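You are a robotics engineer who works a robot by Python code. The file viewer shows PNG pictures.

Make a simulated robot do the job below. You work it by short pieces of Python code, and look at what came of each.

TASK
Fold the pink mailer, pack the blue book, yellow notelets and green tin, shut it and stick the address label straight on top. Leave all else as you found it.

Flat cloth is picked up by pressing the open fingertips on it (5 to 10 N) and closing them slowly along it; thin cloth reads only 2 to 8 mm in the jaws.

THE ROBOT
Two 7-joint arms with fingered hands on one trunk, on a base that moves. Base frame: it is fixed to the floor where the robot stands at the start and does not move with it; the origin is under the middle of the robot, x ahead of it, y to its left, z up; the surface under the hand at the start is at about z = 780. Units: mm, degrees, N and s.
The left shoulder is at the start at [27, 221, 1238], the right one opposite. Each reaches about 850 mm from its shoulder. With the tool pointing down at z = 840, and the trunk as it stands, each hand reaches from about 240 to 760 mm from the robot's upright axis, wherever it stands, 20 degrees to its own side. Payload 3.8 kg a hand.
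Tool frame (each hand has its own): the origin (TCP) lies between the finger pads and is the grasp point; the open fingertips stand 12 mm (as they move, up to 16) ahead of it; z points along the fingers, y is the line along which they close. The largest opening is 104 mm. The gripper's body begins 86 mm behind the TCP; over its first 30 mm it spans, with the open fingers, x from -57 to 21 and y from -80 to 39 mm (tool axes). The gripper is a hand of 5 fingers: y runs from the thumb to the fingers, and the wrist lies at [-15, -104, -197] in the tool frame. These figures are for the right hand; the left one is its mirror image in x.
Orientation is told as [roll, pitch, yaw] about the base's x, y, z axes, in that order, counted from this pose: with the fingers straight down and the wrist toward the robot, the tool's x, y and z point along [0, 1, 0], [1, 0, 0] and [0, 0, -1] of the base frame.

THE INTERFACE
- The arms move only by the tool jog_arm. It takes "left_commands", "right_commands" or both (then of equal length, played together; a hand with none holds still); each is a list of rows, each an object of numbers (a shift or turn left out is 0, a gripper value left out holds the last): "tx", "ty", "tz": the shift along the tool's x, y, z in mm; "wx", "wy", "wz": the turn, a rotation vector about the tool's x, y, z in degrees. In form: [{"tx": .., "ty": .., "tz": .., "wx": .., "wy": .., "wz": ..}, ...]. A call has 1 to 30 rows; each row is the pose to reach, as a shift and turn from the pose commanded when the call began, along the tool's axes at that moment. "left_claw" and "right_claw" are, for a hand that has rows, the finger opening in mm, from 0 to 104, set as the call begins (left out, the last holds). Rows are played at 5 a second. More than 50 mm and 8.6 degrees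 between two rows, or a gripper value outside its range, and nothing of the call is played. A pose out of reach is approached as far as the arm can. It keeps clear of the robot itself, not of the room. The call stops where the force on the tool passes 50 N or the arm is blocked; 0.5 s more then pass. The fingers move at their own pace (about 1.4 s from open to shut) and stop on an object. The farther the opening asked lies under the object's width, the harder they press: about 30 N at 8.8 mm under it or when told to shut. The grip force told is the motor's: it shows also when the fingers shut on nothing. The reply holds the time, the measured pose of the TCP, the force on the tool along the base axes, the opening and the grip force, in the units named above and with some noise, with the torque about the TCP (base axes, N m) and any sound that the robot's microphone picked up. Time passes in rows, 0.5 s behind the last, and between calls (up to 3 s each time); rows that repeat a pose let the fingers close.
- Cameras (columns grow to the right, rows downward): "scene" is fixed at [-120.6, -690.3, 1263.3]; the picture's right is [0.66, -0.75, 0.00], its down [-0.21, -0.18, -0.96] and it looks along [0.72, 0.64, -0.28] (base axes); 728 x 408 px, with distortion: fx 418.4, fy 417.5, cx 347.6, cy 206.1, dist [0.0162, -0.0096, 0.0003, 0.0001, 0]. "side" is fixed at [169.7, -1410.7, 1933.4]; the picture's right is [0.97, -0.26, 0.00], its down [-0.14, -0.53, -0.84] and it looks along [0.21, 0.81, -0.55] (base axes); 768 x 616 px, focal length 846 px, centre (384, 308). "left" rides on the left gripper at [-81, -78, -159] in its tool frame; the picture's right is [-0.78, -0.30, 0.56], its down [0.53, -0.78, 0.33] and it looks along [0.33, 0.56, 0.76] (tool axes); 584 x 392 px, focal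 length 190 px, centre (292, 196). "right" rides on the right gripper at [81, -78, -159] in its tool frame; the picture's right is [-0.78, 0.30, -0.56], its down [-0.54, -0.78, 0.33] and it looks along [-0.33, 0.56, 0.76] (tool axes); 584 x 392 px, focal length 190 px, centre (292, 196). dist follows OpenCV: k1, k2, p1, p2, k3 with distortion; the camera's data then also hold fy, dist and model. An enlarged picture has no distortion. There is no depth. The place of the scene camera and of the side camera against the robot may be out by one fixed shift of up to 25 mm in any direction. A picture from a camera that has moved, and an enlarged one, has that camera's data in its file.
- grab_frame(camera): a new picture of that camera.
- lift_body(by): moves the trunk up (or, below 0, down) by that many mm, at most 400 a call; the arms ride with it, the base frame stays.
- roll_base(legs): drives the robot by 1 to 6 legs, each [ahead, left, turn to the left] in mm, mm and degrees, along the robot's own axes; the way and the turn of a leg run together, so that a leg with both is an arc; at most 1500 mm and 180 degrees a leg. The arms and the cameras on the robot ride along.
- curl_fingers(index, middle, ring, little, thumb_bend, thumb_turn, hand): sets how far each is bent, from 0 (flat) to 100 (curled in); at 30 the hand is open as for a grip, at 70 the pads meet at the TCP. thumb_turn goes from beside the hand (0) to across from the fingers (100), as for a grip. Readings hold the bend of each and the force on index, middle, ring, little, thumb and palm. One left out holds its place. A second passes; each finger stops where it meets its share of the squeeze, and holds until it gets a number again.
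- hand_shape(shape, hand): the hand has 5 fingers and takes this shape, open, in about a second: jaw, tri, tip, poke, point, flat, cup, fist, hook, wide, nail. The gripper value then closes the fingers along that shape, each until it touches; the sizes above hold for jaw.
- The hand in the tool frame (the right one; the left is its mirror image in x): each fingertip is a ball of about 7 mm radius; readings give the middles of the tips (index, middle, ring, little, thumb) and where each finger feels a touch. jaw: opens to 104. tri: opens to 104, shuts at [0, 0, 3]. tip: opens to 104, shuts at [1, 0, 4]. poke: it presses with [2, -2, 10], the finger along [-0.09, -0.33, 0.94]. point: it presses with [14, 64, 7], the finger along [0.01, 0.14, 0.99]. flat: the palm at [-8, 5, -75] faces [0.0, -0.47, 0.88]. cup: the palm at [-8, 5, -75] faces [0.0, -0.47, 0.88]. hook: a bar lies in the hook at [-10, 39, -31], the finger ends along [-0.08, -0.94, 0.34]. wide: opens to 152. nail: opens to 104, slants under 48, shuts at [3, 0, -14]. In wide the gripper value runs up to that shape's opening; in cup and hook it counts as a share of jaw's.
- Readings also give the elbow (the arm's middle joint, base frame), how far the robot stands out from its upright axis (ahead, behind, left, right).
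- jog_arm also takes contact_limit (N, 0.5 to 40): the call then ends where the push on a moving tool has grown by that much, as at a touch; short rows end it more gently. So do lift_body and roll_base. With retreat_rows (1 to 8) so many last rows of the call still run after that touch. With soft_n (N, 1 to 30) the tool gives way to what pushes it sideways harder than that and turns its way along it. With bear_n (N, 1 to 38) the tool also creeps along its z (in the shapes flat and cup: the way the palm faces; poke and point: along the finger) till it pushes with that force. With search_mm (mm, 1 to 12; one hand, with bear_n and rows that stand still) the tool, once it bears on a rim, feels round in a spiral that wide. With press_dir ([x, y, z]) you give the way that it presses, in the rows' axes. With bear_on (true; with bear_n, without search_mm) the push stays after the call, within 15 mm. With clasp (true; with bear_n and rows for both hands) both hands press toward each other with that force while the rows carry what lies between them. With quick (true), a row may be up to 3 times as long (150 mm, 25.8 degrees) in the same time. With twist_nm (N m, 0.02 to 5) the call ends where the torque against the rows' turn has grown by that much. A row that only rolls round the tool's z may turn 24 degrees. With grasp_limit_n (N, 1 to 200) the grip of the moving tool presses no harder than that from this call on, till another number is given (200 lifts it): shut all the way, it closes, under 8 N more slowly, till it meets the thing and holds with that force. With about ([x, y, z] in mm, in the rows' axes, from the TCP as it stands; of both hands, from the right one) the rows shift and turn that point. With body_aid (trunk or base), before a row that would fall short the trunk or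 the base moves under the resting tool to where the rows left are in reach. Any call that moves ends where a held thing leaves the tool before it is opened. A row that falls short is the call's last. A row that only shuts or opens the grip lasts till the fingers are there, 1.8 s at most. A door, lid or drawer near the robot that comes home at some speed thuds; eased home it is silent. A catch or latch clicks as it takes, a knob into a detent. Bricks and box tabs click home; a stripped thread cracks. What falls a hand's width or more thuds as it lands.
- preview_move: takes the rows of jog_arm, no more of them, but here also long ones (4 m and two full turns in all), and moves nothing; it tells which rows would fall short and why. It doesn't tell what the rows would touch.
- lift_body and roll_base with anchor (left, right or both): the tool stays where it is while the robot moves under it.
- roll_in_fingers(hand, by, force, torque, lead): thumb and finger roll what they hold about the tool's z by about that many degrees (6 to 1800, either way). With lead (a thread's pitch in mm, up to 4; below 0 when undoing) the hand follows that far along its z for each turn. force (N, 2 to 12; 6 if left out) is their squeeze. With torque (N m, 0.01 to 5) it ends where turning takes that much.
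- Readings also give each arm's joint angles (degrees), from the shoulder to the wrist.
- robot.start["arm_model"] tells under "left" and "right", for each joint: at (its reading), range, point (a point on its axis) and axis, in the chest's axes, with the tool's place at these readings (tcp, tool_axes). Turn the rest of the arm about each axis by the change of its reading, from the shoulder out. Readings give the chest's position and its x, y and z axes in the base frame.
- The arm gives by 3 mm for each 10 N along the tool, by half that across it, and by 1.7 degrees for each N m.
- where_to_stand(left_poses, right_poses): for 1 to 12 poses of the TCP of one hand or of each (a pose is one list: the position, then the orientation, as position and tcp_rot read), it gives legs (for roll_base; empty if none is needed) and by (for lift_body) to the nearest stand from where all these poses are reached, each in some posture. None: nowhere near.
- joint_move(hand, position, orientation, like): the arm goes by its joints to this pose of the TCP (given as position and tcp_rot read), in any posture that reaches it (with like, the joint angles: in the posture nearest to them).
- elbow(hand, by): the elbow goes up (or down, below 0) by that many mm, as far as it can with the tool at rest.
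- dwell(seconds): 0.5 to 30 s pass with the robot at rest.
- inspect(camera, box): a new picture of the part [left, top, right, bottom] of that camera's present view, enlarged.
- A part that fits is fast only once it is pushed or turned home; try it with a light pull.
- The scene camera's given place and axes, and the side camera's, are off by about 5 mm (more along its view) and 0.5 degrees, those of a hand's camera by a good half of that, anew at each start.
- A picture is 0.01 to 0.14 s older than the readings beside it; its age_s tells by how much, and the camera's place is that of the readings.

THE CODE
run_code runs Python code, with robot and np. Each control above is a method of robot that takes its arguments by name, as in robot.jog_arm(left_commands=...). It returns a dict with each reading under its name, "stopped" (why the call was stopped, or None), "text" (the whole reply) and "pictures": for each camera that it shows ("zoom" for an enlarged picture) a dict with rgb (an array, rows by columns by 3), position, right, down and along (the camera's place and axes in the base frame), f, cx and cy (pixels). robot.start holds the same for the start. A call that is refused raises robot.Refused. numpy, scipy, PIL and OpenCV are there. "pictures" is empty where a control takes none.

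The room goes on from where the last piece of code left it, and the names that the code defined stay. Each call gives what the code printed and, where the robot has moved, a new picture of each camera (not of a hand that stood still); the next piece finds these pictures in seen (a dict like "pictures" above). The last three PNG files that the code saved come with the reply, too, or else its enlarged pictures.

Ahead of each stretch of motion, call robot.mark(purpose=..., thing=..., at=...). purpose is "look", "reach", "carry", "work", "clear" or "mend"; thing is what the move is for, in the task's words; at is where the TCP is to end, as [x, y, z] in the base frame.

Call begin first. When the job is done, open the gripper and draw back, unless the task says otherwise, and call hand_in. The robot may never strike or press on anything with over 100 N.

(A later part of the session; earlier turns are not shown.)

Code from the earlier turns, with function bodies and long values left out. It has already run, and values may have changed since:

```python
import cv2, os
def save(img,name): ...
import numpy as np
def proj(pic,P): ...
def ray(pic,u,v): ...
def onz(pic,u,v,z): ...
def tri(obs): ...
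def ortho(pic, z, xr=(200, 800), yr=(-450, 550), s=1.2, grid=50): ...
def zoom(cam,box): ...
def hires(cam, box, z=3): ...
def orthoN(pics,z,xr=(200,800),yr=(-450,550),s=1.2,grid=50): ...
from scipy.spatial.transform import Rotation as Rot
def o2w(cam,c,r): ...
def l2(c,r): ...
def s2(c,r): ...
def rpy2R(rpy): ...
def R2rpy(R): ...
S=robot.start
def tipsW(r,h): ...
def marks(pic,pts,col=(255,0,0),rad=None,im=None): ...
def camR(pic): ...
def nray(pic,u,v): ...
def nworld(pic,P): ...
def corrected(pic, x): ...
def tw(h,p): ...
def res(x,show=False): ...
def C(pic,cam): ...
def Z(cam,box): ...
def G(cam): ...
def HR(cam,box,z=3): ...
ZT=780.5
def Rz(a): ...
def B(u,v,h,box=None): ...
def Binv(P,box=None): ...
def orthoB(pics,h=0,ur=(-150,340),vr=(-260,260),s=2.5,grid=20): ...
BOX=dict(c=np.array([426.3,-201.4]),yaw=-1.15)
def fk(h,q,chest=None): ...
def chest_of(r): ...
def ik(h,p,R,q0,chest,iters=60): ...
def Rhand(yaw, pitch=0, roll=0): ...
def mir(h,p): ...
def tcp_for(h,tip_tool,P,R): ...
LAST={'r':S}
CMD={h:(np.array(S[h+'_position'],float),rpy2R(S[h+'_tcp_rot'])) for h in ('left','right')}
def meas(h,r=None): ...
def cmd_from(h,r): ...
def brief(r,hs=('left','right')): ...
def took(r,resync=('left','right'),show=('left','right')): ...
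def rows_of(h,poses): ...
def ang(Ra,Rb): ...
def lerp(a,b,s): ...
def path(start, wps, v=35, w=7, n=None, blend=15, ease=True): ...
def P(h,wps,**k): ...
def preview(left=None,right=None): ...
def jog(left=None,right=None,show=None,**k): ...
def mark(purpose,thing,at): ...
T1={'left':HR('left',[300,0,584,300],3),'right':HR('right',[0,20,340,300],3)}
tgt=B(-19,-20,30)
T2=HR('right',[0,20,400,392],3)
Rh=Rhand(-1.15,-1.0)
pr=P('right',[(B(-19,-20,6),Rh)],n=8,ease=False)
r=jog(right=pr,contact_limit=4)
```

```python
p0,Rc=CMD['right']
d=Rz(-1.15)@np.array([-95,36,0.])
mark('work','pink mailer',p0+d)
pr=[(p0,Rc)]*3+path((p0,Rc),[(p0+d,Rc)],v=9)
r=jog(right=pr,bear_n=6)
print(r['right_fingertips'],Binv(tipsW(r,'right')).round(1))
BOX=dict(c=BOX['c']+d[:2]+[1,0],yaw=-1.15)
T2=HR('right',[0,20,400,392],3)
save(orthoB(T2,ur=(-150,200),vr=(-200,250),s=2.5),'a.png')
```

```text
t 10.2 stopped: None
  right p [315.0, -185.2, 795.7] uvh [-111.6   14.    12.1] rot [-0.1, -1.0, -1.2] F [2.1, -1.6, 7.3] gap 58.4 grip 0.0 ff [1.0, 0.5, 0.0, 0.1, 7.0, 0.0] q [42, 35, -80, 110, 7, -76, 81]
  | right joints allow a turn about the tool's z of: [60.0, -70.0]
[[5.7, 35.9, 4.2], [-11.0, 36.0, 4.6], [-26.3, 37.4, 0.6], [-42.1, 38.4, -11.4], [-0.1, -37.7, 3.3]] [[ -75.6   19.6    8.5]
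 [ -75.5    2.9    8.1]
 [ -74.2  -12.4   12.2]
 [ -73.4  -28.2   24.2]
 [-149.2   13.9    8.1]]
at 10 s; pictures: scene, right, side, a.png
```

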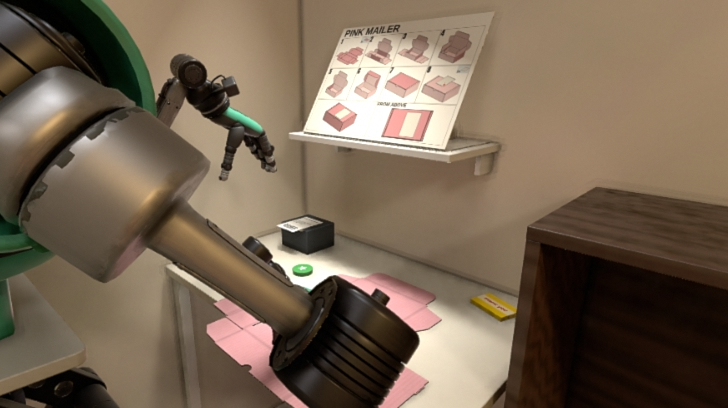

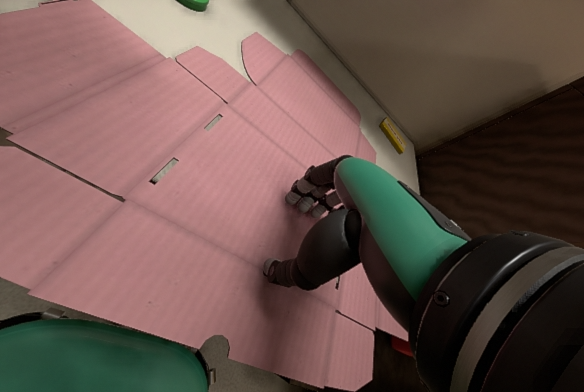

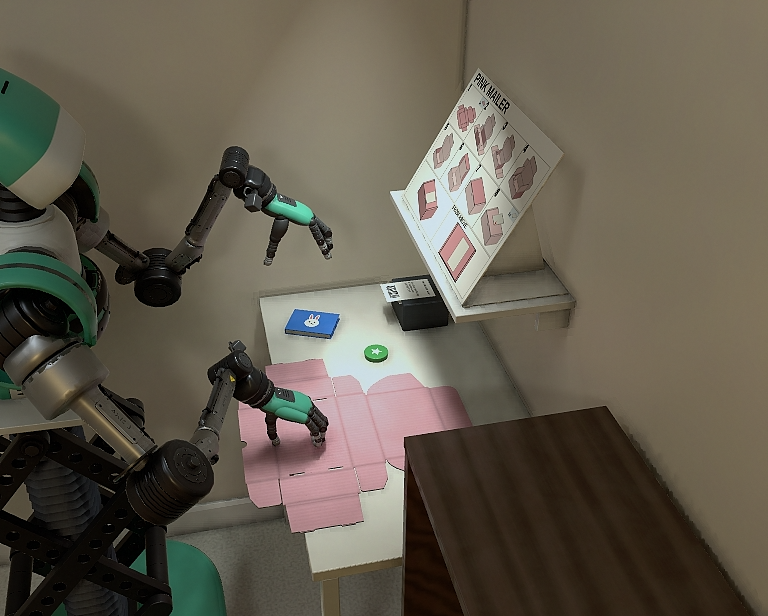

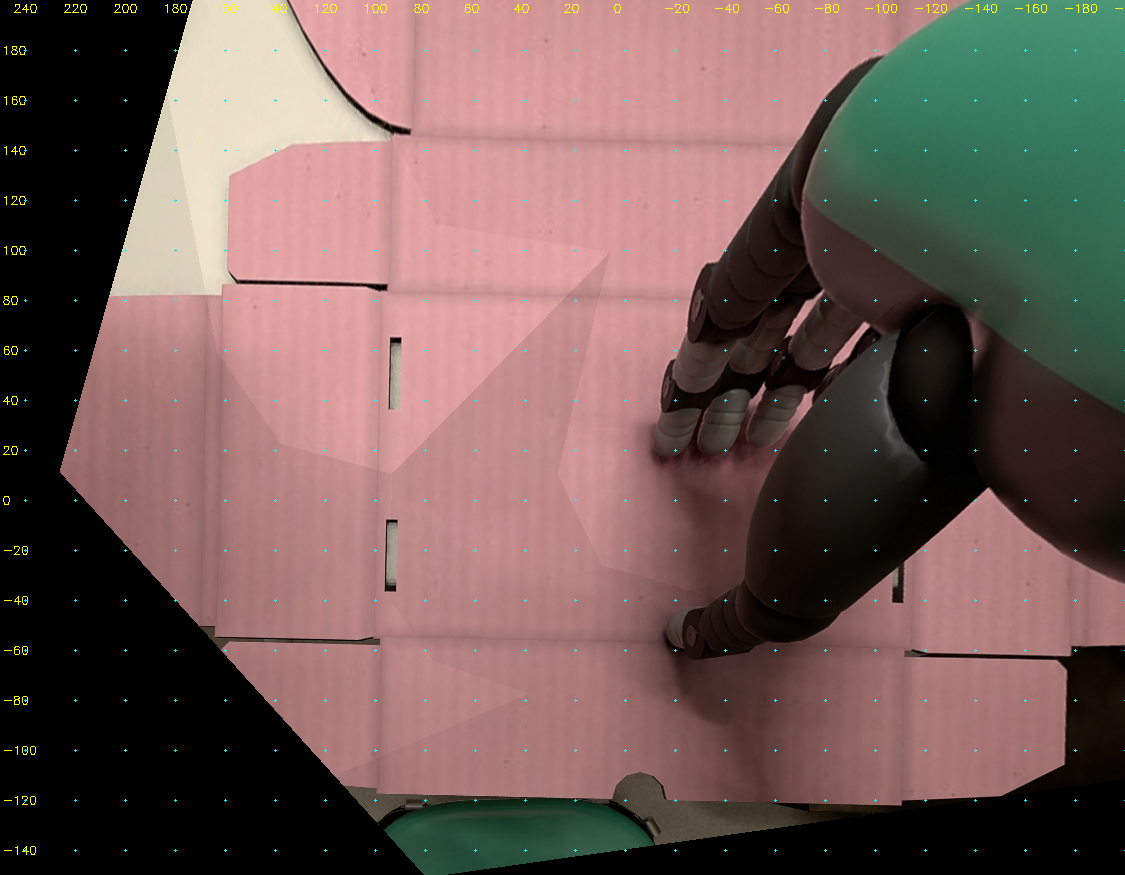

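```python
BOX=dict(c=B(11.3,-8.3,0)[:2],yaw=-2.5)
A=dict(front=0,back=0,lid=0,tuck=0,Lfe=0,Lbe=0,Rfe=0,Rbe=0,Lo=0,Ls=0,Li=0,Ro=0,Rs=0,Ri=0,Lfl=0,Rfl=0,tilt=0)
HM=-1.5   # hinge height under the top face
def hinge(p,ax,a):
    R=Rot.from_rotvec(np.radians(a)*np.array(ax,float)).as_matrix(); T=np.eye(4); p=np.array([p[0],p[1],HM]); T[:3,:3]=R; T[:3,3]=p-R@p; return T
def panels(A):
    out={}; T0_=hinge((A.get('edge',-44),0),(0,-1,0),A['tilt'])
    out['base']=(T0_,[(-69,-107.3),(69,-107.3),(69,107.3),(-69,107.3)])
    Tf=T0_@hinge((-69,0),(0,1,0),A['front']); out['front']=(Tf,[(-69,-105.3),(-132.3,-105.3),(-132.3,-10),(-122,0),(-132.3,10),(-132.3,105.3),(-69,105.3)])
    Tb=T0_@hinge((69,0),(0,-1,0),A['back']); out['back']=(Tb,[(69,-105.3),(131.7,-105.3),(131.7,105.3),(69,105.3)])
    Tl=Tb@hinge((131.7,0),(0,-1,0),A['lid']); out['lid']=(Tl,[(131.7,-96.5),(266,-96.5),(266,96.5),(131.7,96.5)])
    Tt=Tl@hinge((266,0),(0,-1,0),A['tuck']); out['tuck']=(Tt,[(266,-92),(303,-92),(317,-86),(322.5,-73),(322.5,73),(317,86),(303,92),(266,92)])
    for s,n in ((1,'L'),(-1,'R')):
        ax=(s,0,0); m=lambda L:[(u,s*v) for u,v in L]
        out[n+'fe']=(Tf@hinge((0,s*105.3),ax,A[n+'fe']),m([(-72.5,105.3),(-72.5,166),(-76.5,170),(-114,170),(-127.5,144),(-130,105.3)]))
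        out[n+'be']=(Tb@hinge((0,s*105.3),ax,A[n+'be']),m([(72,105.3),(72,166),(76,169.5),(114,169.5),(127,144),(129.5,105.3)]))
        out[n+'fl']=(Tl@hinge((0,s*96.5),ax,A[n+'fl']),m([(134.5,96.5),(136,105),(141,114),(150,124),(170,139),(191,150.5),(241,150.5),(259.5,96.5)]))
        To=T0_@hinge((0,s*107.3),ax,A[n+'o']); out[n+'o']=(To,m([(-70.5,107.3),(-70.5,171.5),(70.5,171.5),(70.5,107.3)]))
        Ts=To@hinge((0,s*171.5),ax,A[n+'s']); out[n+'s']=(Ts,m([(-67,171.5),(-66.7,177),(66.7,177),(67,171.5)]))
        Ti=Ts@hinge((0,s*177),ax,A[n+'i']); out[n+'i']=(Ti,m([(-66.7,177),(-63.5,238.8),(-49,238.8),(-47,241.5),(-26,241.5),(-24,238.8),(24,238.8),(26,241.5),(47,241.5),(49,238.8),(63.5,238.8),(66.7,177)]))
    return out
def ppt(A,name,u,v,h=0,box=None):
    T=panels(A)[name][0]; q=T@np.array([u,v,h,1.]); return B(*q[:3],box)
def overlay(pic,A,names=None,col=(0,255,255),h=0,scale=1,im=None):
    if im is None:
        im=np.ascontiguousarray(pic['rgb']).astype(np.uint8).copy()
        if scale!=1: im=cv2.resize(im,None,fx=scale,fy=scale,interpolation=cv2.INTER_CUBIC)
    for n,(T,poly) in panels(A).items():
        if names and n not in names: continue
        W=np.array([B(*(T@np.array([u,v,h,1.]))[:3]) for u,v in poly]); W=np.vstack([W,W[:1]])
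        W=np.vstack([np.linspace(W[i],W[i+1],6) for i in range(len(W)-1)])
        uv=(proj(pic,W)+0.5)*scale-0.5
        for a,b in zip(uv[:-1],uv[1:]):
            if max(np.abs(a).max(),np.abs(b).max())<5000: cv2.line(im,tuple((a*16).astype(int)),tuple((b*16).astype(int)),col,1,cv2.LINE_AA,4)
    return im
def zbox(cam,pts,pad=8):
    g=G(cam); uv=proj(g,np.array(pts)); H,W=g['rgb'].shape[:2]
    l,t=np.maximum(uv.min(0)-pad,0); r_,b=np.minimum(uv.max(0)+pad,[W,H]); return Z(cam,[l,t,r_,b])
zs=Z('side',[225,350,425,540]); save(overlay(zs,A,scale=1.6),'a.png')
gl=Z('left',[330,60,584,300]); save(overlay(gl,A,scale=2),'b.png')
print(BOX)
```

```text
{'c': array([ 344.17279628, -172.0257255 ]), 'yaw': -2.5}
at 10 s; pictures: a.png, b.png
```

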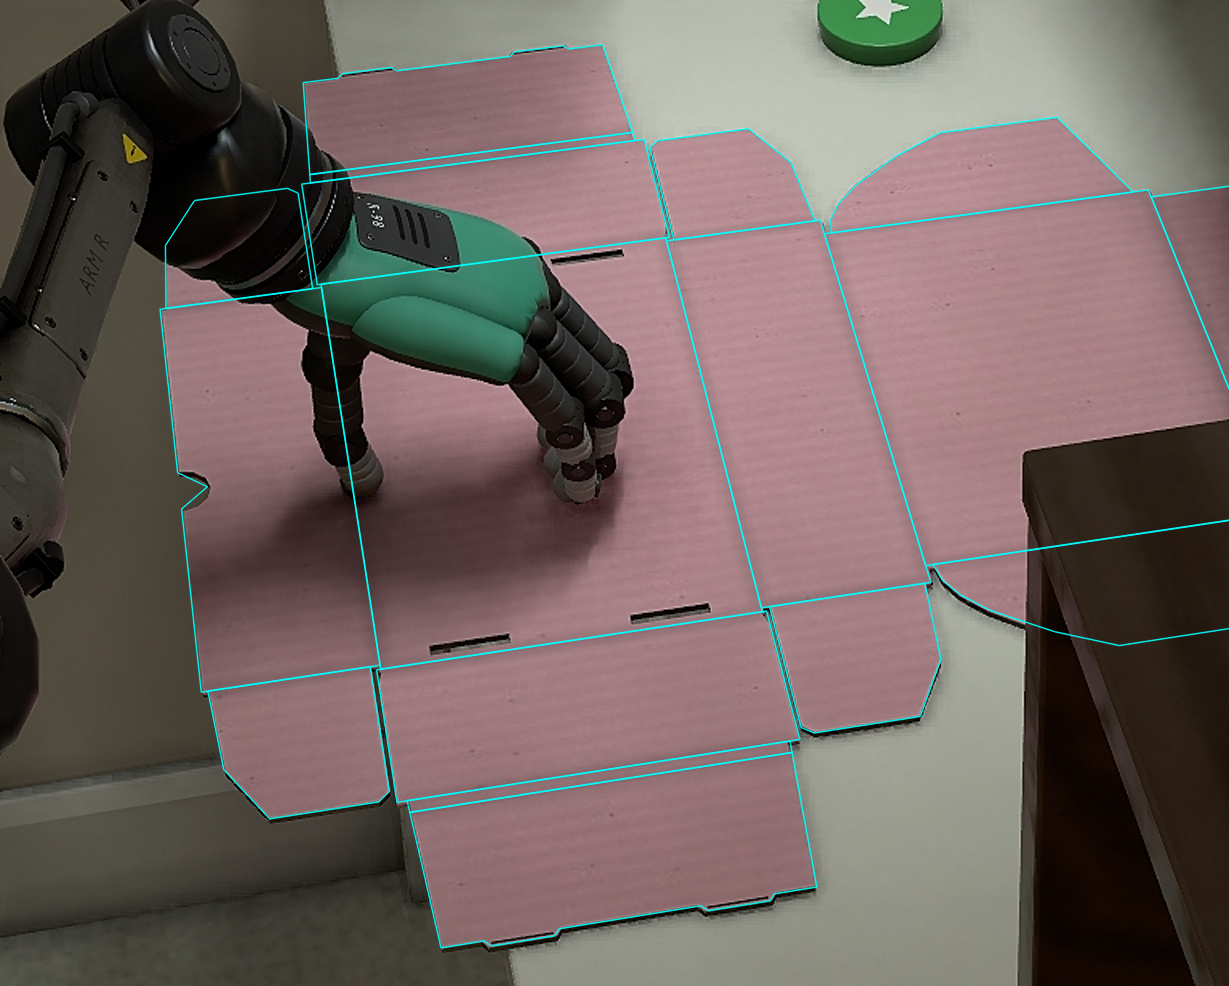

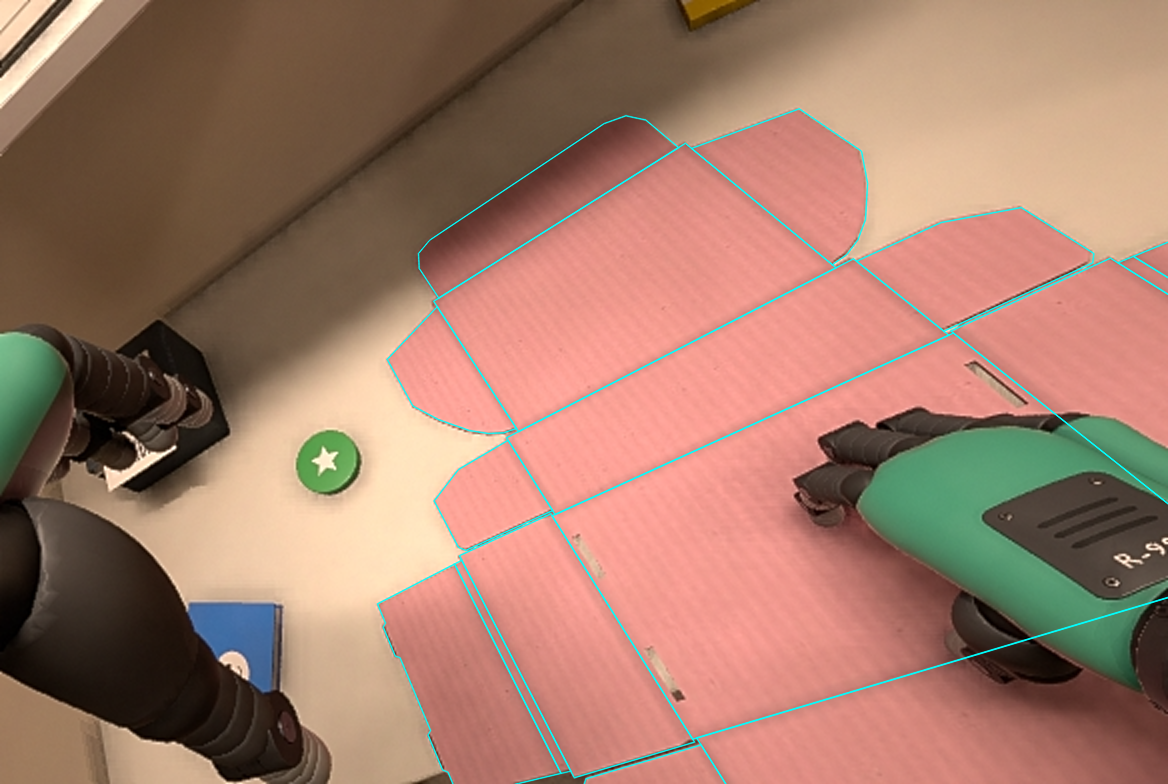

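```python
mark('reach','pink mailer lid',B(170,190,60))
r=took(robot.curl_fingers(hand='left',index=0,middle=100,ring=100,little=100,thumb_bend=0,thumb_turn=0),resync=('left',),show=('left',))
print(r['left_fingertips'],r['left_bend'])
EDGE=np.array([300.6,-170,ZT]); EAX=np.array([0.029,1,0]); EAX/=np.linalg.norm(EAX)
def rot_about(pose,pt,ax,a):
    R=Rot.from_rotvec(np.radians(a)*np.asarray(ax)).as_matrix(); return (pt+R@(pose[0]-pt),R@pose[1])
HOLD0=CMD['right']
pr=[rot_about(HOLD0,EDGE,EAX,-a) for a in (1,3,6,9,12,15,17.5,19.3,20)]
mark('work','pink mailer',pr[-1][0])
r=jog(right=pr,bear_n=6)
A['tilt']=20
zs=Z('side',[225,280,500,540]); save(overlay(zs,A,scale=1.6),'a.png')
zs=Z('side',[225,130,365,280]); save(marks(zs,tipsW(r,'left'),rad=7),'b.png'); ZSa=zs
zs=Z('scene',[170,60,310,200]); save(marks(zs,tipsW(r,'left'),rad=7),'c.png'); ZCa=zs; RLa=r
```

```text
t 11.5 stopped: None
  left p [371.6, 21.1, 1073.9] uvh [ 19.  194.1 290.3] rot [0.1, 0.0, 0.4] F [-1.1, -0.3, 0.1] gap 144.8 grip 0.1 ff [0.0, 0.0, 0.0, 0.1, 0.1, 0.0] q [34, 10, -13, 124, 10, -115, 19]
[[-10.2, 76.1, -6.2], [9.5, 4.6, -7.9], [27.0, 4.5, -5.5], [40.7, 7.6, -11.2], [-49.3, -77.9, -18.6]] [16.0, 74.0, 72.0, 70.0, 0.0, 70.0]
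t 13.8 stopped: None
  right p [308.7, -185.1, 798.4] uvh [-34.9 -14.6  14.8] rot [-0.3, -20.9, -1.1] F [-0.6, 0.1, 6.8] gap 58.6 grip 0.0 ff [1.0, 0.0, 0.0, 0.1, 7.6, 0.0] q [36, 36, -86, 112, -24, -78, 93]
  | right joints allow a turn about the tool's z of: [110.0, -100.0]
at 14 s; pictures: scene, right, left, side, a.png, b.png, c.png
```

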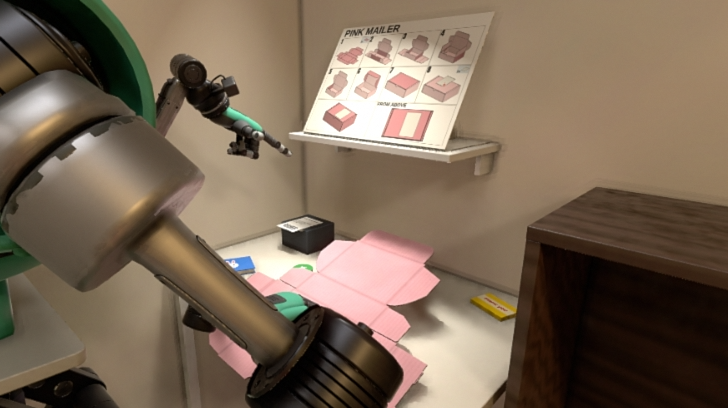

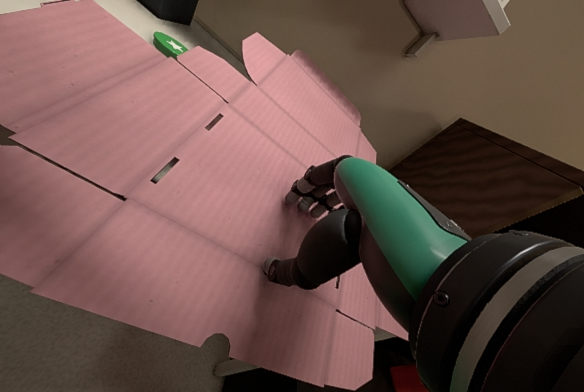

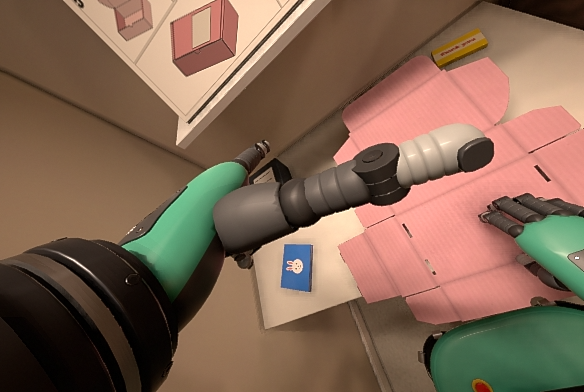

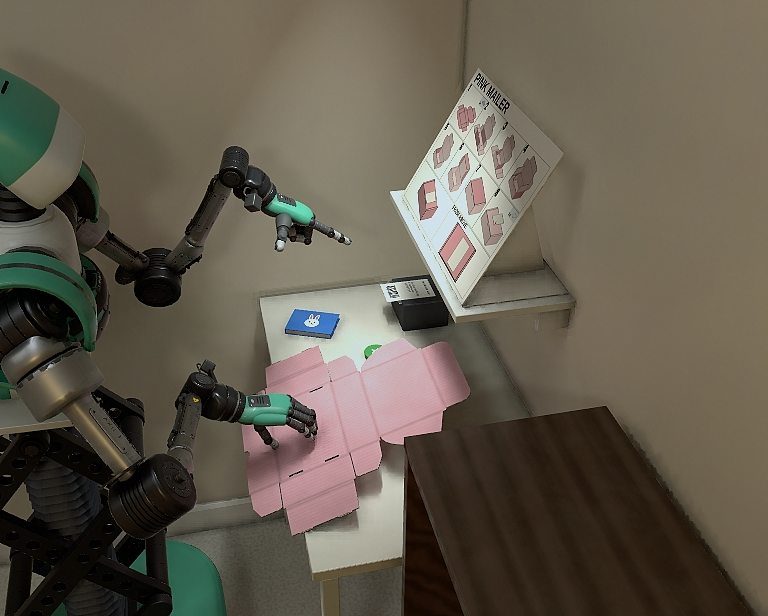

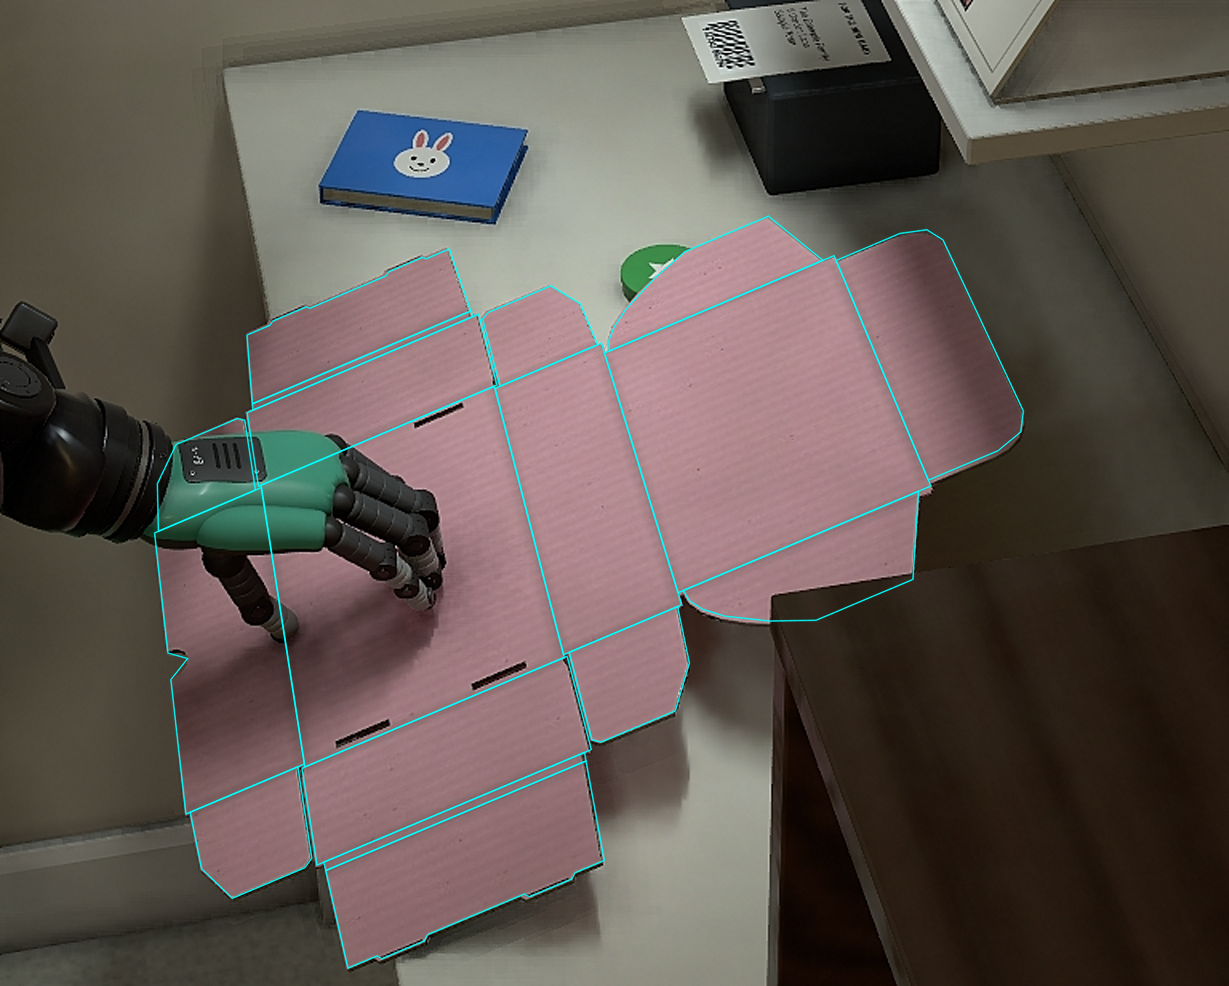

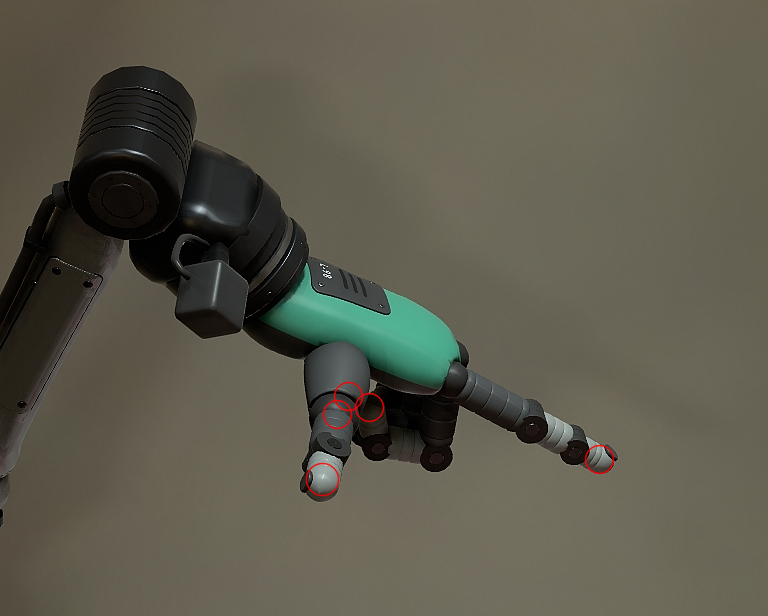

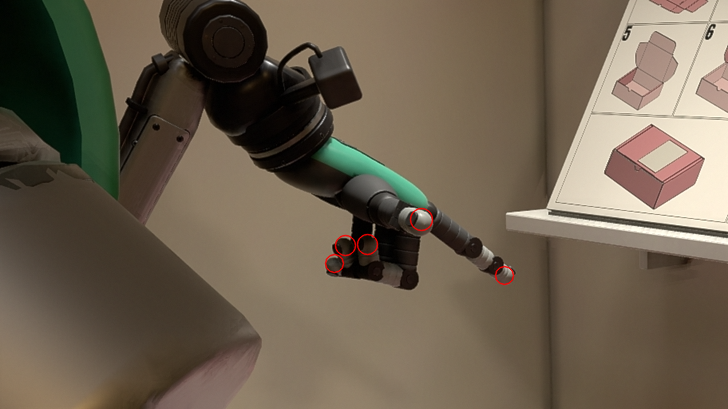

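```python
r=LAST['r']; print(r['left_fingertips'],r['left_bend'],r['left_shape'])
pl,Rl=meas('left')
def tool(Pw): return Rl.T@(Pw-pl)
for n,a,b in [('idx MCP',(452,380),(430,214)),('idx PIP',(532,428),(474,247)),('idx DIP',(575,451),(495,264)),('mid PIP',(436,457),(409,280)),('mid DIP',(375,447),(375,272)),('th IP',(334,442),(395,212)),('cam',(212,297),(335,78)),('wrist cap',(117,199),(228,41))]:
    p,e=tri([(ZSa,*a),(ZCa,*b)]); print(n,tool(p).round(0),e)
```

```text
[[-12.2, 97.3, -26.5], [9.8, -7.7, -57.9], [24.0, -15.6, -57.1], [32.2, -20.1, -43.8], [-106.7, -46.9, -89.2]] [0.0, 100.0, 96.0, 88.0, 0.0, 3.0] fingers
idx MCP [-14.  29. -79.] [0.9, 0.9]
idx PIP [-19.  64. -52.] [0.1, 0.1]
idx DIP [-18.  84. -37.] [0.7, 0.7]
mid PIP [  3.  21. -30.] [0.0, 0.0]
mid DIP [  3.  -7. -40.] [0.3, 0.3]
th IP [-69. -37. -88.] [2.1, 2.1]
cam [ -83.  -85. -171.] [0.1, 0.1]
wrist cap [ -21. -116. -191.] [0.5, 0.5]
at 14 s; pictures: none, as the robot has not moved
```

```python
STY=np.array([12.2,97.3,-26.5])
def caps_common():
    c=[('wrist',(-15,-62,-143),(-15,-104,-197),40),('wmotor',(-60,-116,-191),(30,-116,-191),36),('cam',(83,-85,-171),(80,-80,-162),20),('camarm',(83,-85,-171),(20,-80,-165),10)]
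    for x in (6,-10,-26,-42): c.append(('palm',(x,22 if x>-30 else 12,-84),(x*0.7-4,-45,-122),15))
    return c
def caps_sty():
    return caps_common()+[('index1',(8,29,-79),(10,64,-52),8.5),('index2',(10,64,-52),(11.5,88,-33.6),7.5),('indextip',STY,STY,7),
     ('fist',(-11,29,-80),(-10,21,-30),8.5),('fist',(-10,21,-30),(-10,-7,-40),8),('fist',(-29,25,-80),(-27,15,-33),8.5),('fist',(-27,15,-33),(-25,-12,-40),8),('fist',(-46,18,-80),(-41,10,-42),8.5),('fist',(-41,10,-42),(-36,-10,-38),8),
     ('thumb',(20,-30,-95),(45,-35,-92),16),('thumb',(45,-35,-92),(107,-47,-89),9.5)]
def knee(a,b,l1,l2):
    a=np.array(a,float);b=np.array(b,float); d=np.linalg.norm(b-a); e=(b-a)/d
    x=min(l1,(l1*l1-l2*l2+d*d)/(2*d)); hh=np.sqrt(max(0,l1*l1-x*x)); n=np.array([0,e[2],-e[1]]); n/=np.linalg.norm(n)
    return a+e*x+n*hh
def jawtips(g):
    s=g/104; 
    return [np.array(t) for t in [(6,7+52*s,4),(-11,7+52*s,4.3),(-27,8+52*s,0),(-42,10+47*s,-12-7*s*s),(0,-8-52*s,3)]]
def caps_jaw(g):
    c=caps_common(); T=jawtips(g)
    for n,m,t,l1,l2 in [('index',(8,29,-79),T[0],45,43),('middle',(-11,29,-80),T[1],50,45),('ring',(-29,25,-80),T[2],47,43),('little',(-46,18,-80),T[3],39,38)]:
        k=knee(m,t,l1,l2); c+=[(n+'1',m,k,8.5),(n+'2',k,k+(t-k)*0.75,7.5),(n+'tip',t,t,7)]
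    t=T[4]; b=np.array([8,-28,-95.]); m=b+(t-b)*0.45+[0,-8*(1-g/104),0]; ip=b+(t-b)*0.78+[0,-6*(1-g/104),0]
    c+=[('thumb0',b,b+(m-b)*0.7,16),('thumb1',m,ip,10),('thumbtip',t,t,8.3)]
    return c
def spheres(h,pose,caps):
    p,R=pose; N=[];Pt=[];Rr=[]
    for n,a,b,r_ in caps:
        a=mir(h,a);b=mir(h,b); k=max(1,int(np.linalg.norm(b-a)/4)+1)
        for s in np.linspace(0,1,k): N.append(n);Pt.append(p+R@(a+(b-a)*s));Rr.append(r_)
    return np.array(N),np.array(Pt),np.array(Rr)
def polydist(Q,poly):
    poly=np.array(poly,float); a=poly; b=np.roll(poly,-1,0); d=b-a
    t=np.clip(((Q[:,None,:]-a)*d).sum(-1)/(d*d).sum(-1),0,1); dist=np.linalg.norm(Q[:,None,:]-(a+t[...,None]*d),axis=-1).min(1)
    x,y=Q[:,0:1],Q[:,1:2]
    cond=((a[:,1]>y)!=(b[:,1]>y))&(x<(d[:,0])*(y-a[:,1])/np.where(d[:,1]==0,1e-9,d[:,1])+a[:,0])
    return np.where(cond.sum(1)%2==1,0,dist)
OBST={'table':((299,-499,750),(790,345,780.5)),'shelf':((580,-328,1108),(795,160,1400)),'cab':((430,-1300,0),(790,-524,1071)),'wallL':((-500,345,0),(800,500,2000)),'wallB':((785,-900,0),(900,500,2000)),'disp':((585,118,780),(745,245,857)),'tin':((509,20,780),(563,75,794)),'book':((352,133,780),(488,257,795)),'notes':((657,-445,780),(744,-340,792))}
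def clear(h,pose,caps,A,lim=8,other=None):
    N,Pt,Rr=spheres(h,pose,caps); Q=Binv(Pt); out={}
    for n,(T,poly) in panels(A).items():
        L=(Q-T[:3,3])@T[:3,:3]; d=np.hypot(polydist(L[:,:2],poly),np.maximum(0,np.abs(L[:,2]+1.5)-1.5))-Rr
        for part in set(N[d<lim]): out[(str(part),n)]=round(float(d[N==part].min()),1)
    for n,(lo,hi) in OBST.items():
        d=np.linalg.norm(np.maximum(0,np.maximum(np.array(lo)-Pt,Pt-np.array(hi))),axis=1)-Rr
        l2=lim if n in('table','tin','book','notes') else max(lim,20)
        for part in set(N[d<l2]): out[(str(part),n)]=round(float(d[N==part].min()),1)
    if other is not None:
        N2,P2,R2=spheres(*other); D=np.linalg.norm(Pt[:,None]-P2[None],axis=-1)-Rr[:,None]-R2[None]
        i,j=np.unravel_index(D.argmin(),D.shape)
        if D[i,j]<30: out[(str(N[i]),'OTHER '+str(N2[j]))]=round(float(D[i,j]),1)
    return dict(sorted(out.items(),key=lambda kv:kv[1]))
def sty(h,uvh,yaw,pitch=0,roll=0,tip=STY):
    R=Rhand(yaw+BOX['yaw'],pitch,roll); return (tcp_for(h,tip,B(*uvh),R),R)
def ikchk(h,pose):
    r=LAST['r']; q,e,er,pts=ik(h,pose[0],pose[1],r[h+'_joint angles'],chest_of(r)); return q.round(0).tolist(),round(e,1),round(er,1)
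for tilt,uvh,yaw,pit in [(20,(205,108,40),-65,0),(30,(200,108,85),-65,0),(30,(200,108,85),-75,0),(30,(190,108,80),-75,0),(30,(205,108,85),-60,0)]:
    A2=dict(A,tilt=tilt); ps=sty('left',uvh,yaw,pit); print(tilt,uvh,yaw,ikchk('left',ps),clear('left',ps,caps_sty(),A2,lim=12))
    preview(left=[ps])
```

```text
20 (205, 108, 40) -65 ([62.0, 7.0, -22.0, 16.0, 62.0, -64.0, -82.0], np.float64(5.3), np.float64(0.2)) {('index1', 'Lfl'): -3.9, ('index2', 'Lfl'): 9.1}
preview: every row is in reach
left fingertips at the last pose, as now bent (base frame): [[553.0, -74.0, 824.0], [533.0, 31.0, 855.0], [543.0, 45.0, 854.0], [548.0, 52.0, 840.0], [410.0, 23.0, 886.0]]
30 (200, 108, 85) -65 ([57.0, 13.0, -26.0, 37.0, 63.0, -71.0, -70.0], np.float64(0.0), np.float64(0.0)) {('index1', 'Lfl'): -3.3, ('index2', 'Lfl'): 10.0}
preview: every row is in reach
left fingertips at the last pose, as now bent (base frame): [[548.0, -74.0, 869.0], [529.0, 31.0, 900.0], [538.0, 45.0, 899.0], [543.0, 53.0, 885.0], [405.0, 24.0, 931.0]]
30 (200, 108, 85) -75 ([65.0, 8.0, -22.0, 21.0, 60.0, -75.0, -86.0], np.float64(18.6), np.float64(0.9)) {('index1', 'Lfl'): 1.4}
preview: left hand would fall short: row 1 (row 1: the arm is stretched; short by 13.0 mm and 4.0 degrees; the last pose is in reach with the trunk moved by -150.0 mm; with body_aid the robot looks for a place from which the rows are in reach)
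left fingertips at the last pose, as now bent (base frame): [[548.0, -74.0, 869.0], [547.0, 33.0, 900.0], [559.0, 45.0, 899.0], [566.0, 52.0, 885.0], [424.0, 47.0, 931.0]]
30 (190, 108, 80) -75 ([63.0, 9.0, -24.0, 22.0, 62.0, -75.0, -86.0], np.float64(11.4), np.float64(0.6)) {('index1', 'Lfl'): 0.9}
preview: left hand would fall short: row 1 (row 1: the arm is stretched; short by 6.0 mm and 1.0 degrees; the last pose is in reach with the trunk moved by -100.0 mm; with body_aid the robot looks for a place from which the rows are in reach)
left fingertips at the last pose, as now bent (base frame): [[538.0, -74.0, 864.0], [537.0, 34.0, 895.0], [549.0, 45.0, 894.0], [556.0, 52.0, 880.0], [414.0, 47.0, 926.0]]
30 (205, 108, 85) -60 ([52.0, 15.0, -27.0, 45.0, 61.0, -69.0, -62.0], np.float64(0.0), np.float64(0.0)) {('index1', 'Lfl'): -3.8, ('index2', 'Lfl'): 11.1}
preview: every row is in reach
left fingertips at the last pose, as now bent (base frame): [[553.0, -74.0, 869.0], [525.0, 29.0, 900.0], [533.0, 43.0, 899.0], [538.0, 52.0, 885.0], [402.0, 11.0, 931.0]]
at 14 s; pictures: scene, side
```

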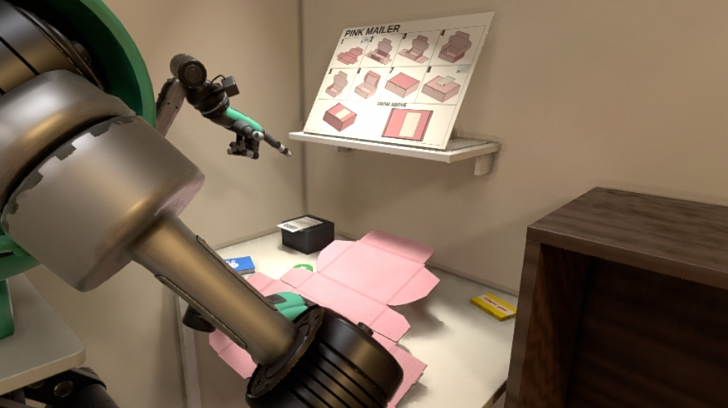

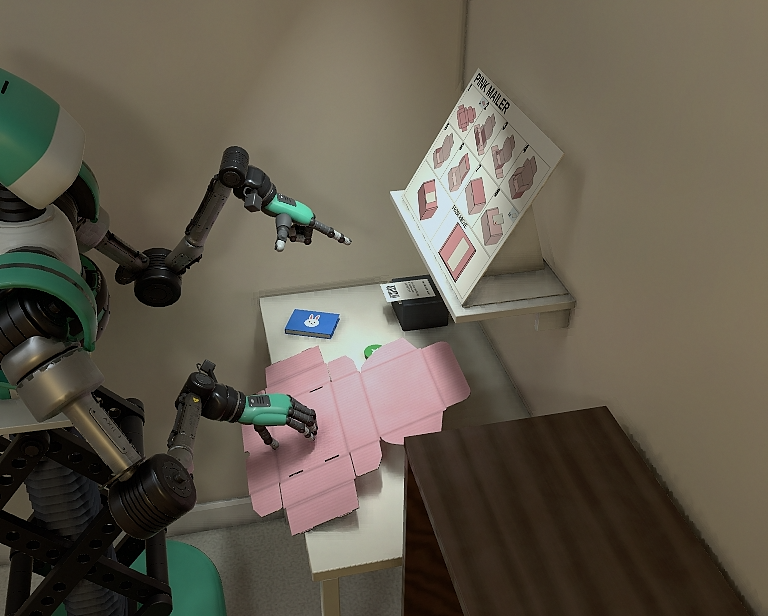

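```python
def chk(h,poses,caps,A,lim=6,other=None,step=1):
    for i,ps in enumerate(poses):
        if i%step: continue
        Ai=A[i] if isinstance(A,list) else A
        c=clear(h,ps,caps,Ai,lim,other)
        if c: print(i,{k[0]+'|'+k[1]:v for k,v in list(c.items())[:6]})
def tipP(h,wps,tip=STY,**k):
    # path of the fingertip point rather than the TCP
    t=mir(h,tip); p,R=CMD[h]
    out=path((p+R@t,R),[(q+Q@t,Q) for q,Q in wps],**k)
    return [(q-Q@t,Q) for q,Q in out]
pl_=tipP('left',[sty('left',(165,195,110),-58,0),sty('left',(180,165,66),-64,0),sty('left',(202,112,31),-64,0)],v=32,w=6.5,blend=20)
print(len(pl_)); chk('left',pl_,caps_sty(),A,lim=10,other=('right',CMD['right'],caps_jaw(58)))
preview(left=pl_)
```

```text
15
12 {'index2|Lfl': 7.9, 'index1|Lfl': 9.9}
13 {'index1|Lfl': 4.8, 'index2|Lfl': 9.9}
14 {'index1|Lfl': 3.9}
preview: every row is in reach
left fingertips at the last pose, as now bent (base frame): [[550.0, -70.0, 815.0], [529.0, 35.0, 846.0], [538.0, 49.0, 845.0], [543.0, 56.0, 831.0], [406.0, 25.0, 877.0]]
at 14 s; pictures: scene, side
```

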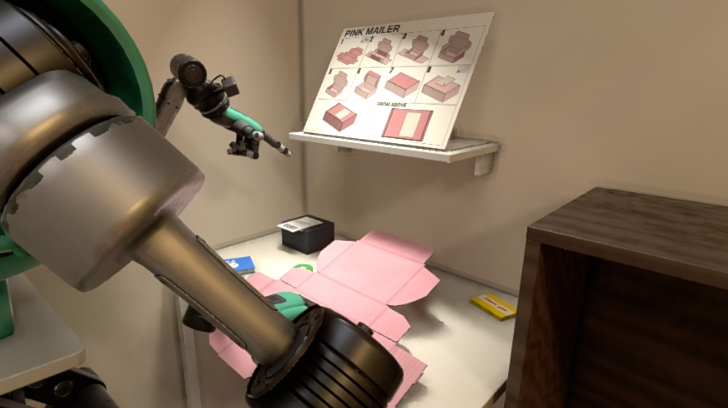

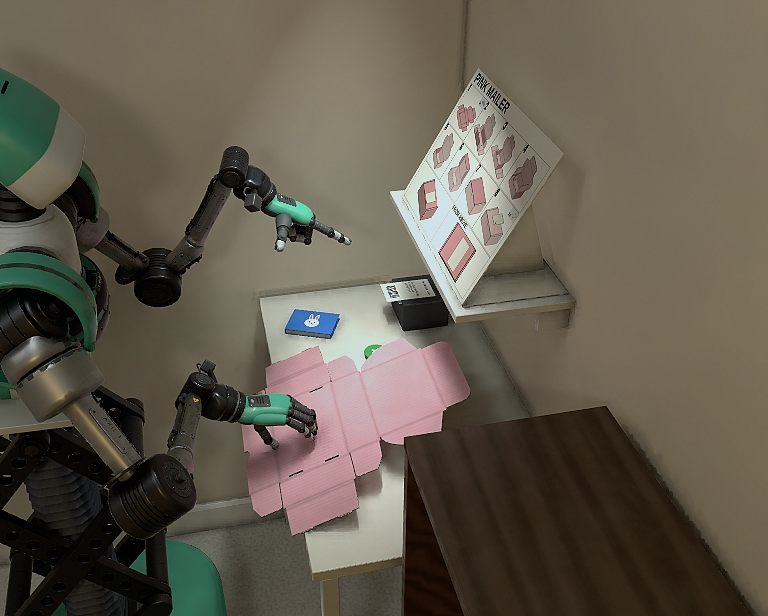

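```python
mark('reach','pink mailer lid',pl_[-1][0])
r=jog(left=pl_,show=('left','right'))
print(Binv(tipsW(r,'left'))[0].round(1), r['chest position'])
zs=Z('side',[225,260,500,540]); save(overlay(zs,A,scale=1.6),'a.png')
```

```text
t 17.3 stopped: None
  left p [519.8, 23.5, 789.4] uvh [166.9 203.    5.8] rot [0.1, -0.1, -66.6] F [0.3, 1.1, 0.3] gap 168.6 grip 0.2 ff [0.2, 0.0, 0.0, 0.0, 0.0, 0.1] q [63, 6, -15, 13, 56, -63, -85]
  right p [306.4, -183.5, 799.2] uvh [-37.2 -13.1  15.6] rot [-0.3, -20.7, -1.1] F [-4.0, -0.4, 5.7] gap 53.4 grip 0.9 ff [1.7, 0.0, 0.0, 0.0, 7.1, 0.1] q [36, 36, -86, 112, -24, -78, 94]
  | left joints allow a turn about the tool's z of: [0.0, 0.0]
[197.8 111.2  31. ] [-113.8, -139.5, 1239.5]
at 17 s; pictures: scene, right, left, side, a.png
```

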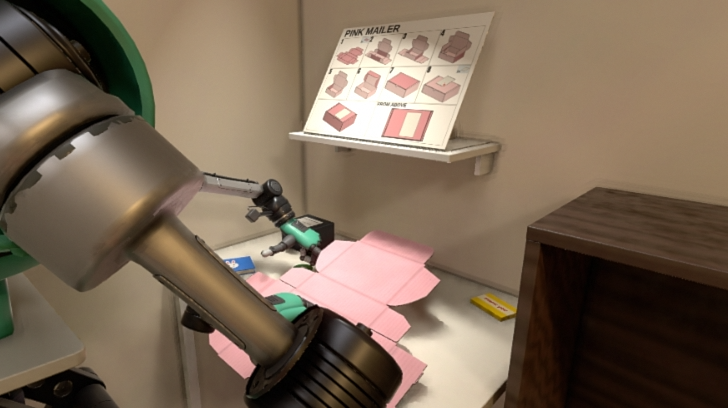

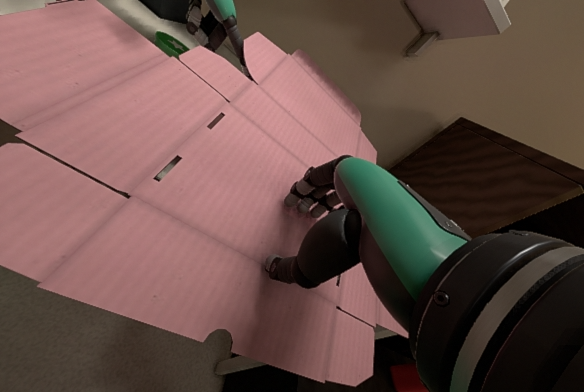

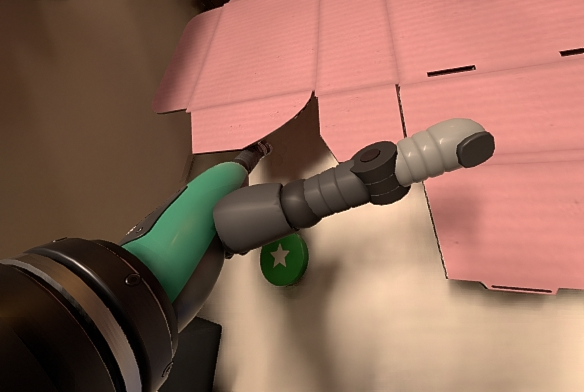

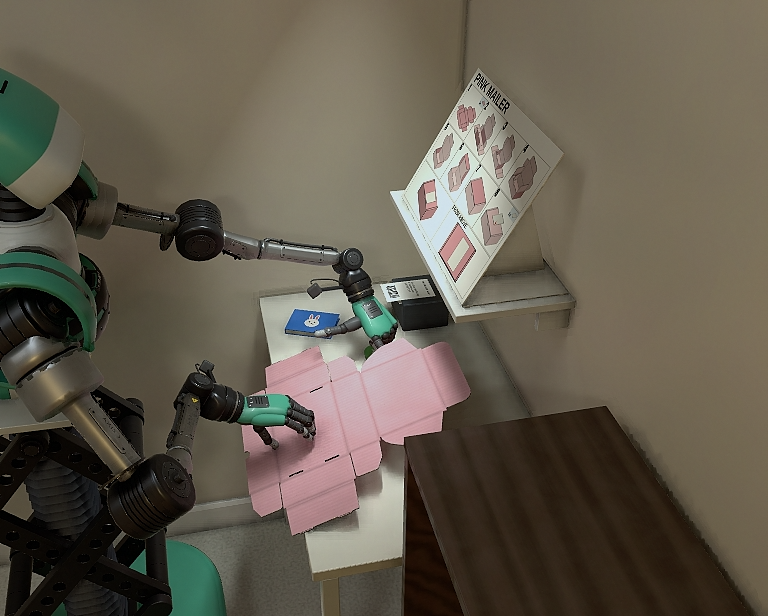

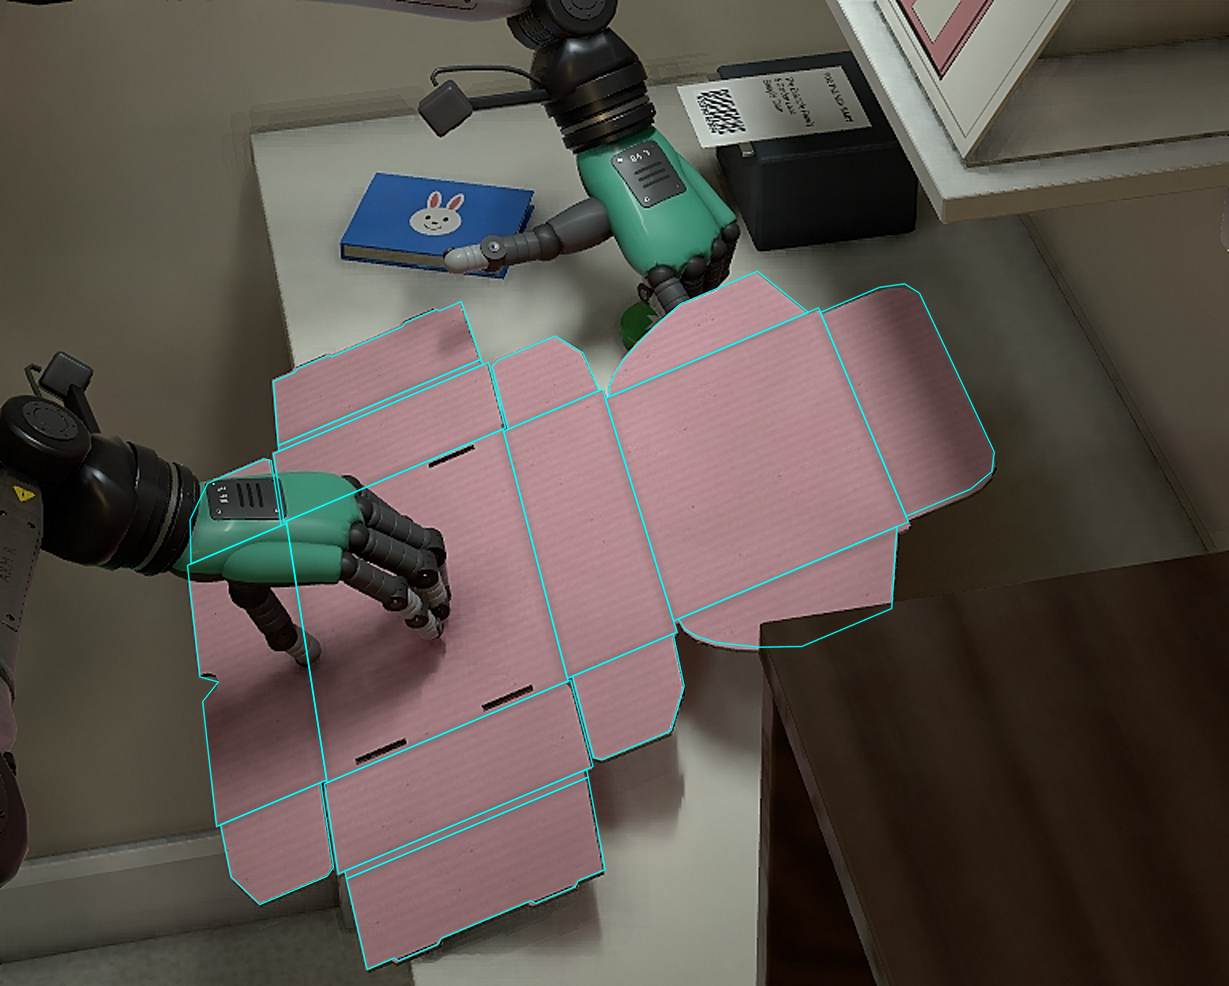

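```python
H1=CMD['right']
pr=[rot_about(H1,EDGE,EAX,a) for a in (1,3,5.5,8,10.5,13,15.5,18,19.8,20.8,21.2,21.2,21.2)]
mark('work','pink mailer back wall',pr[-1][0])
r=jog(right=pr,bear_n=10,show=('left','right'))
print(Binv(tipsW(r,'right')).round(1),Binv(tipsW(r,'left'))[0].round(1))
A['tilt']=0; A['back']=31
zs=Z('side',[225,260,500,540]); save(overlay(zs,A,scale=1.6),'a.png')
save(overlay(G('right'),A,scale=2),'b.png')
```

```text
t 20.4 stopped: None
  left p [521.2, 24.6, 788.9] uvh [168.3 204.2   5.3] rot [0.0, 0.1, -66.5] F [0.9, 0.8, -1.9] gap 172.0 grip 1.0 ff [2.1, 0.0, 0.0, 0.0, 0.1, 0.1] q [62, 6, -15, 14, 55, -63, -84]
  right p [314.8, -183.7, 794.9] uvh [-28.8 -12.9  11.3] rot [0.0, -0.5, -1.2] F [0.1, -1.7, 9.5] gap 59.4 grip 0.0 ff [1.1, 6.5, 0.1, 0.1, 1.1, 0.0] q [41, 34, -78, 109, 7, -77, 79]
  | right joints allow a turn about the tool's z of: [60.0, -230.0]
[[ 10.5  -6.7   7.2]
 [  8.1 -22.9   8. ]
 [  9.2 -38.4  11. ]
 [ 10.4 -54.2  23. ]
 [-66.2 -13.2   7.9]] [206.9 112.1  34.1]
at 22 s; pictures: scene, right, side, a.png, b.png
```

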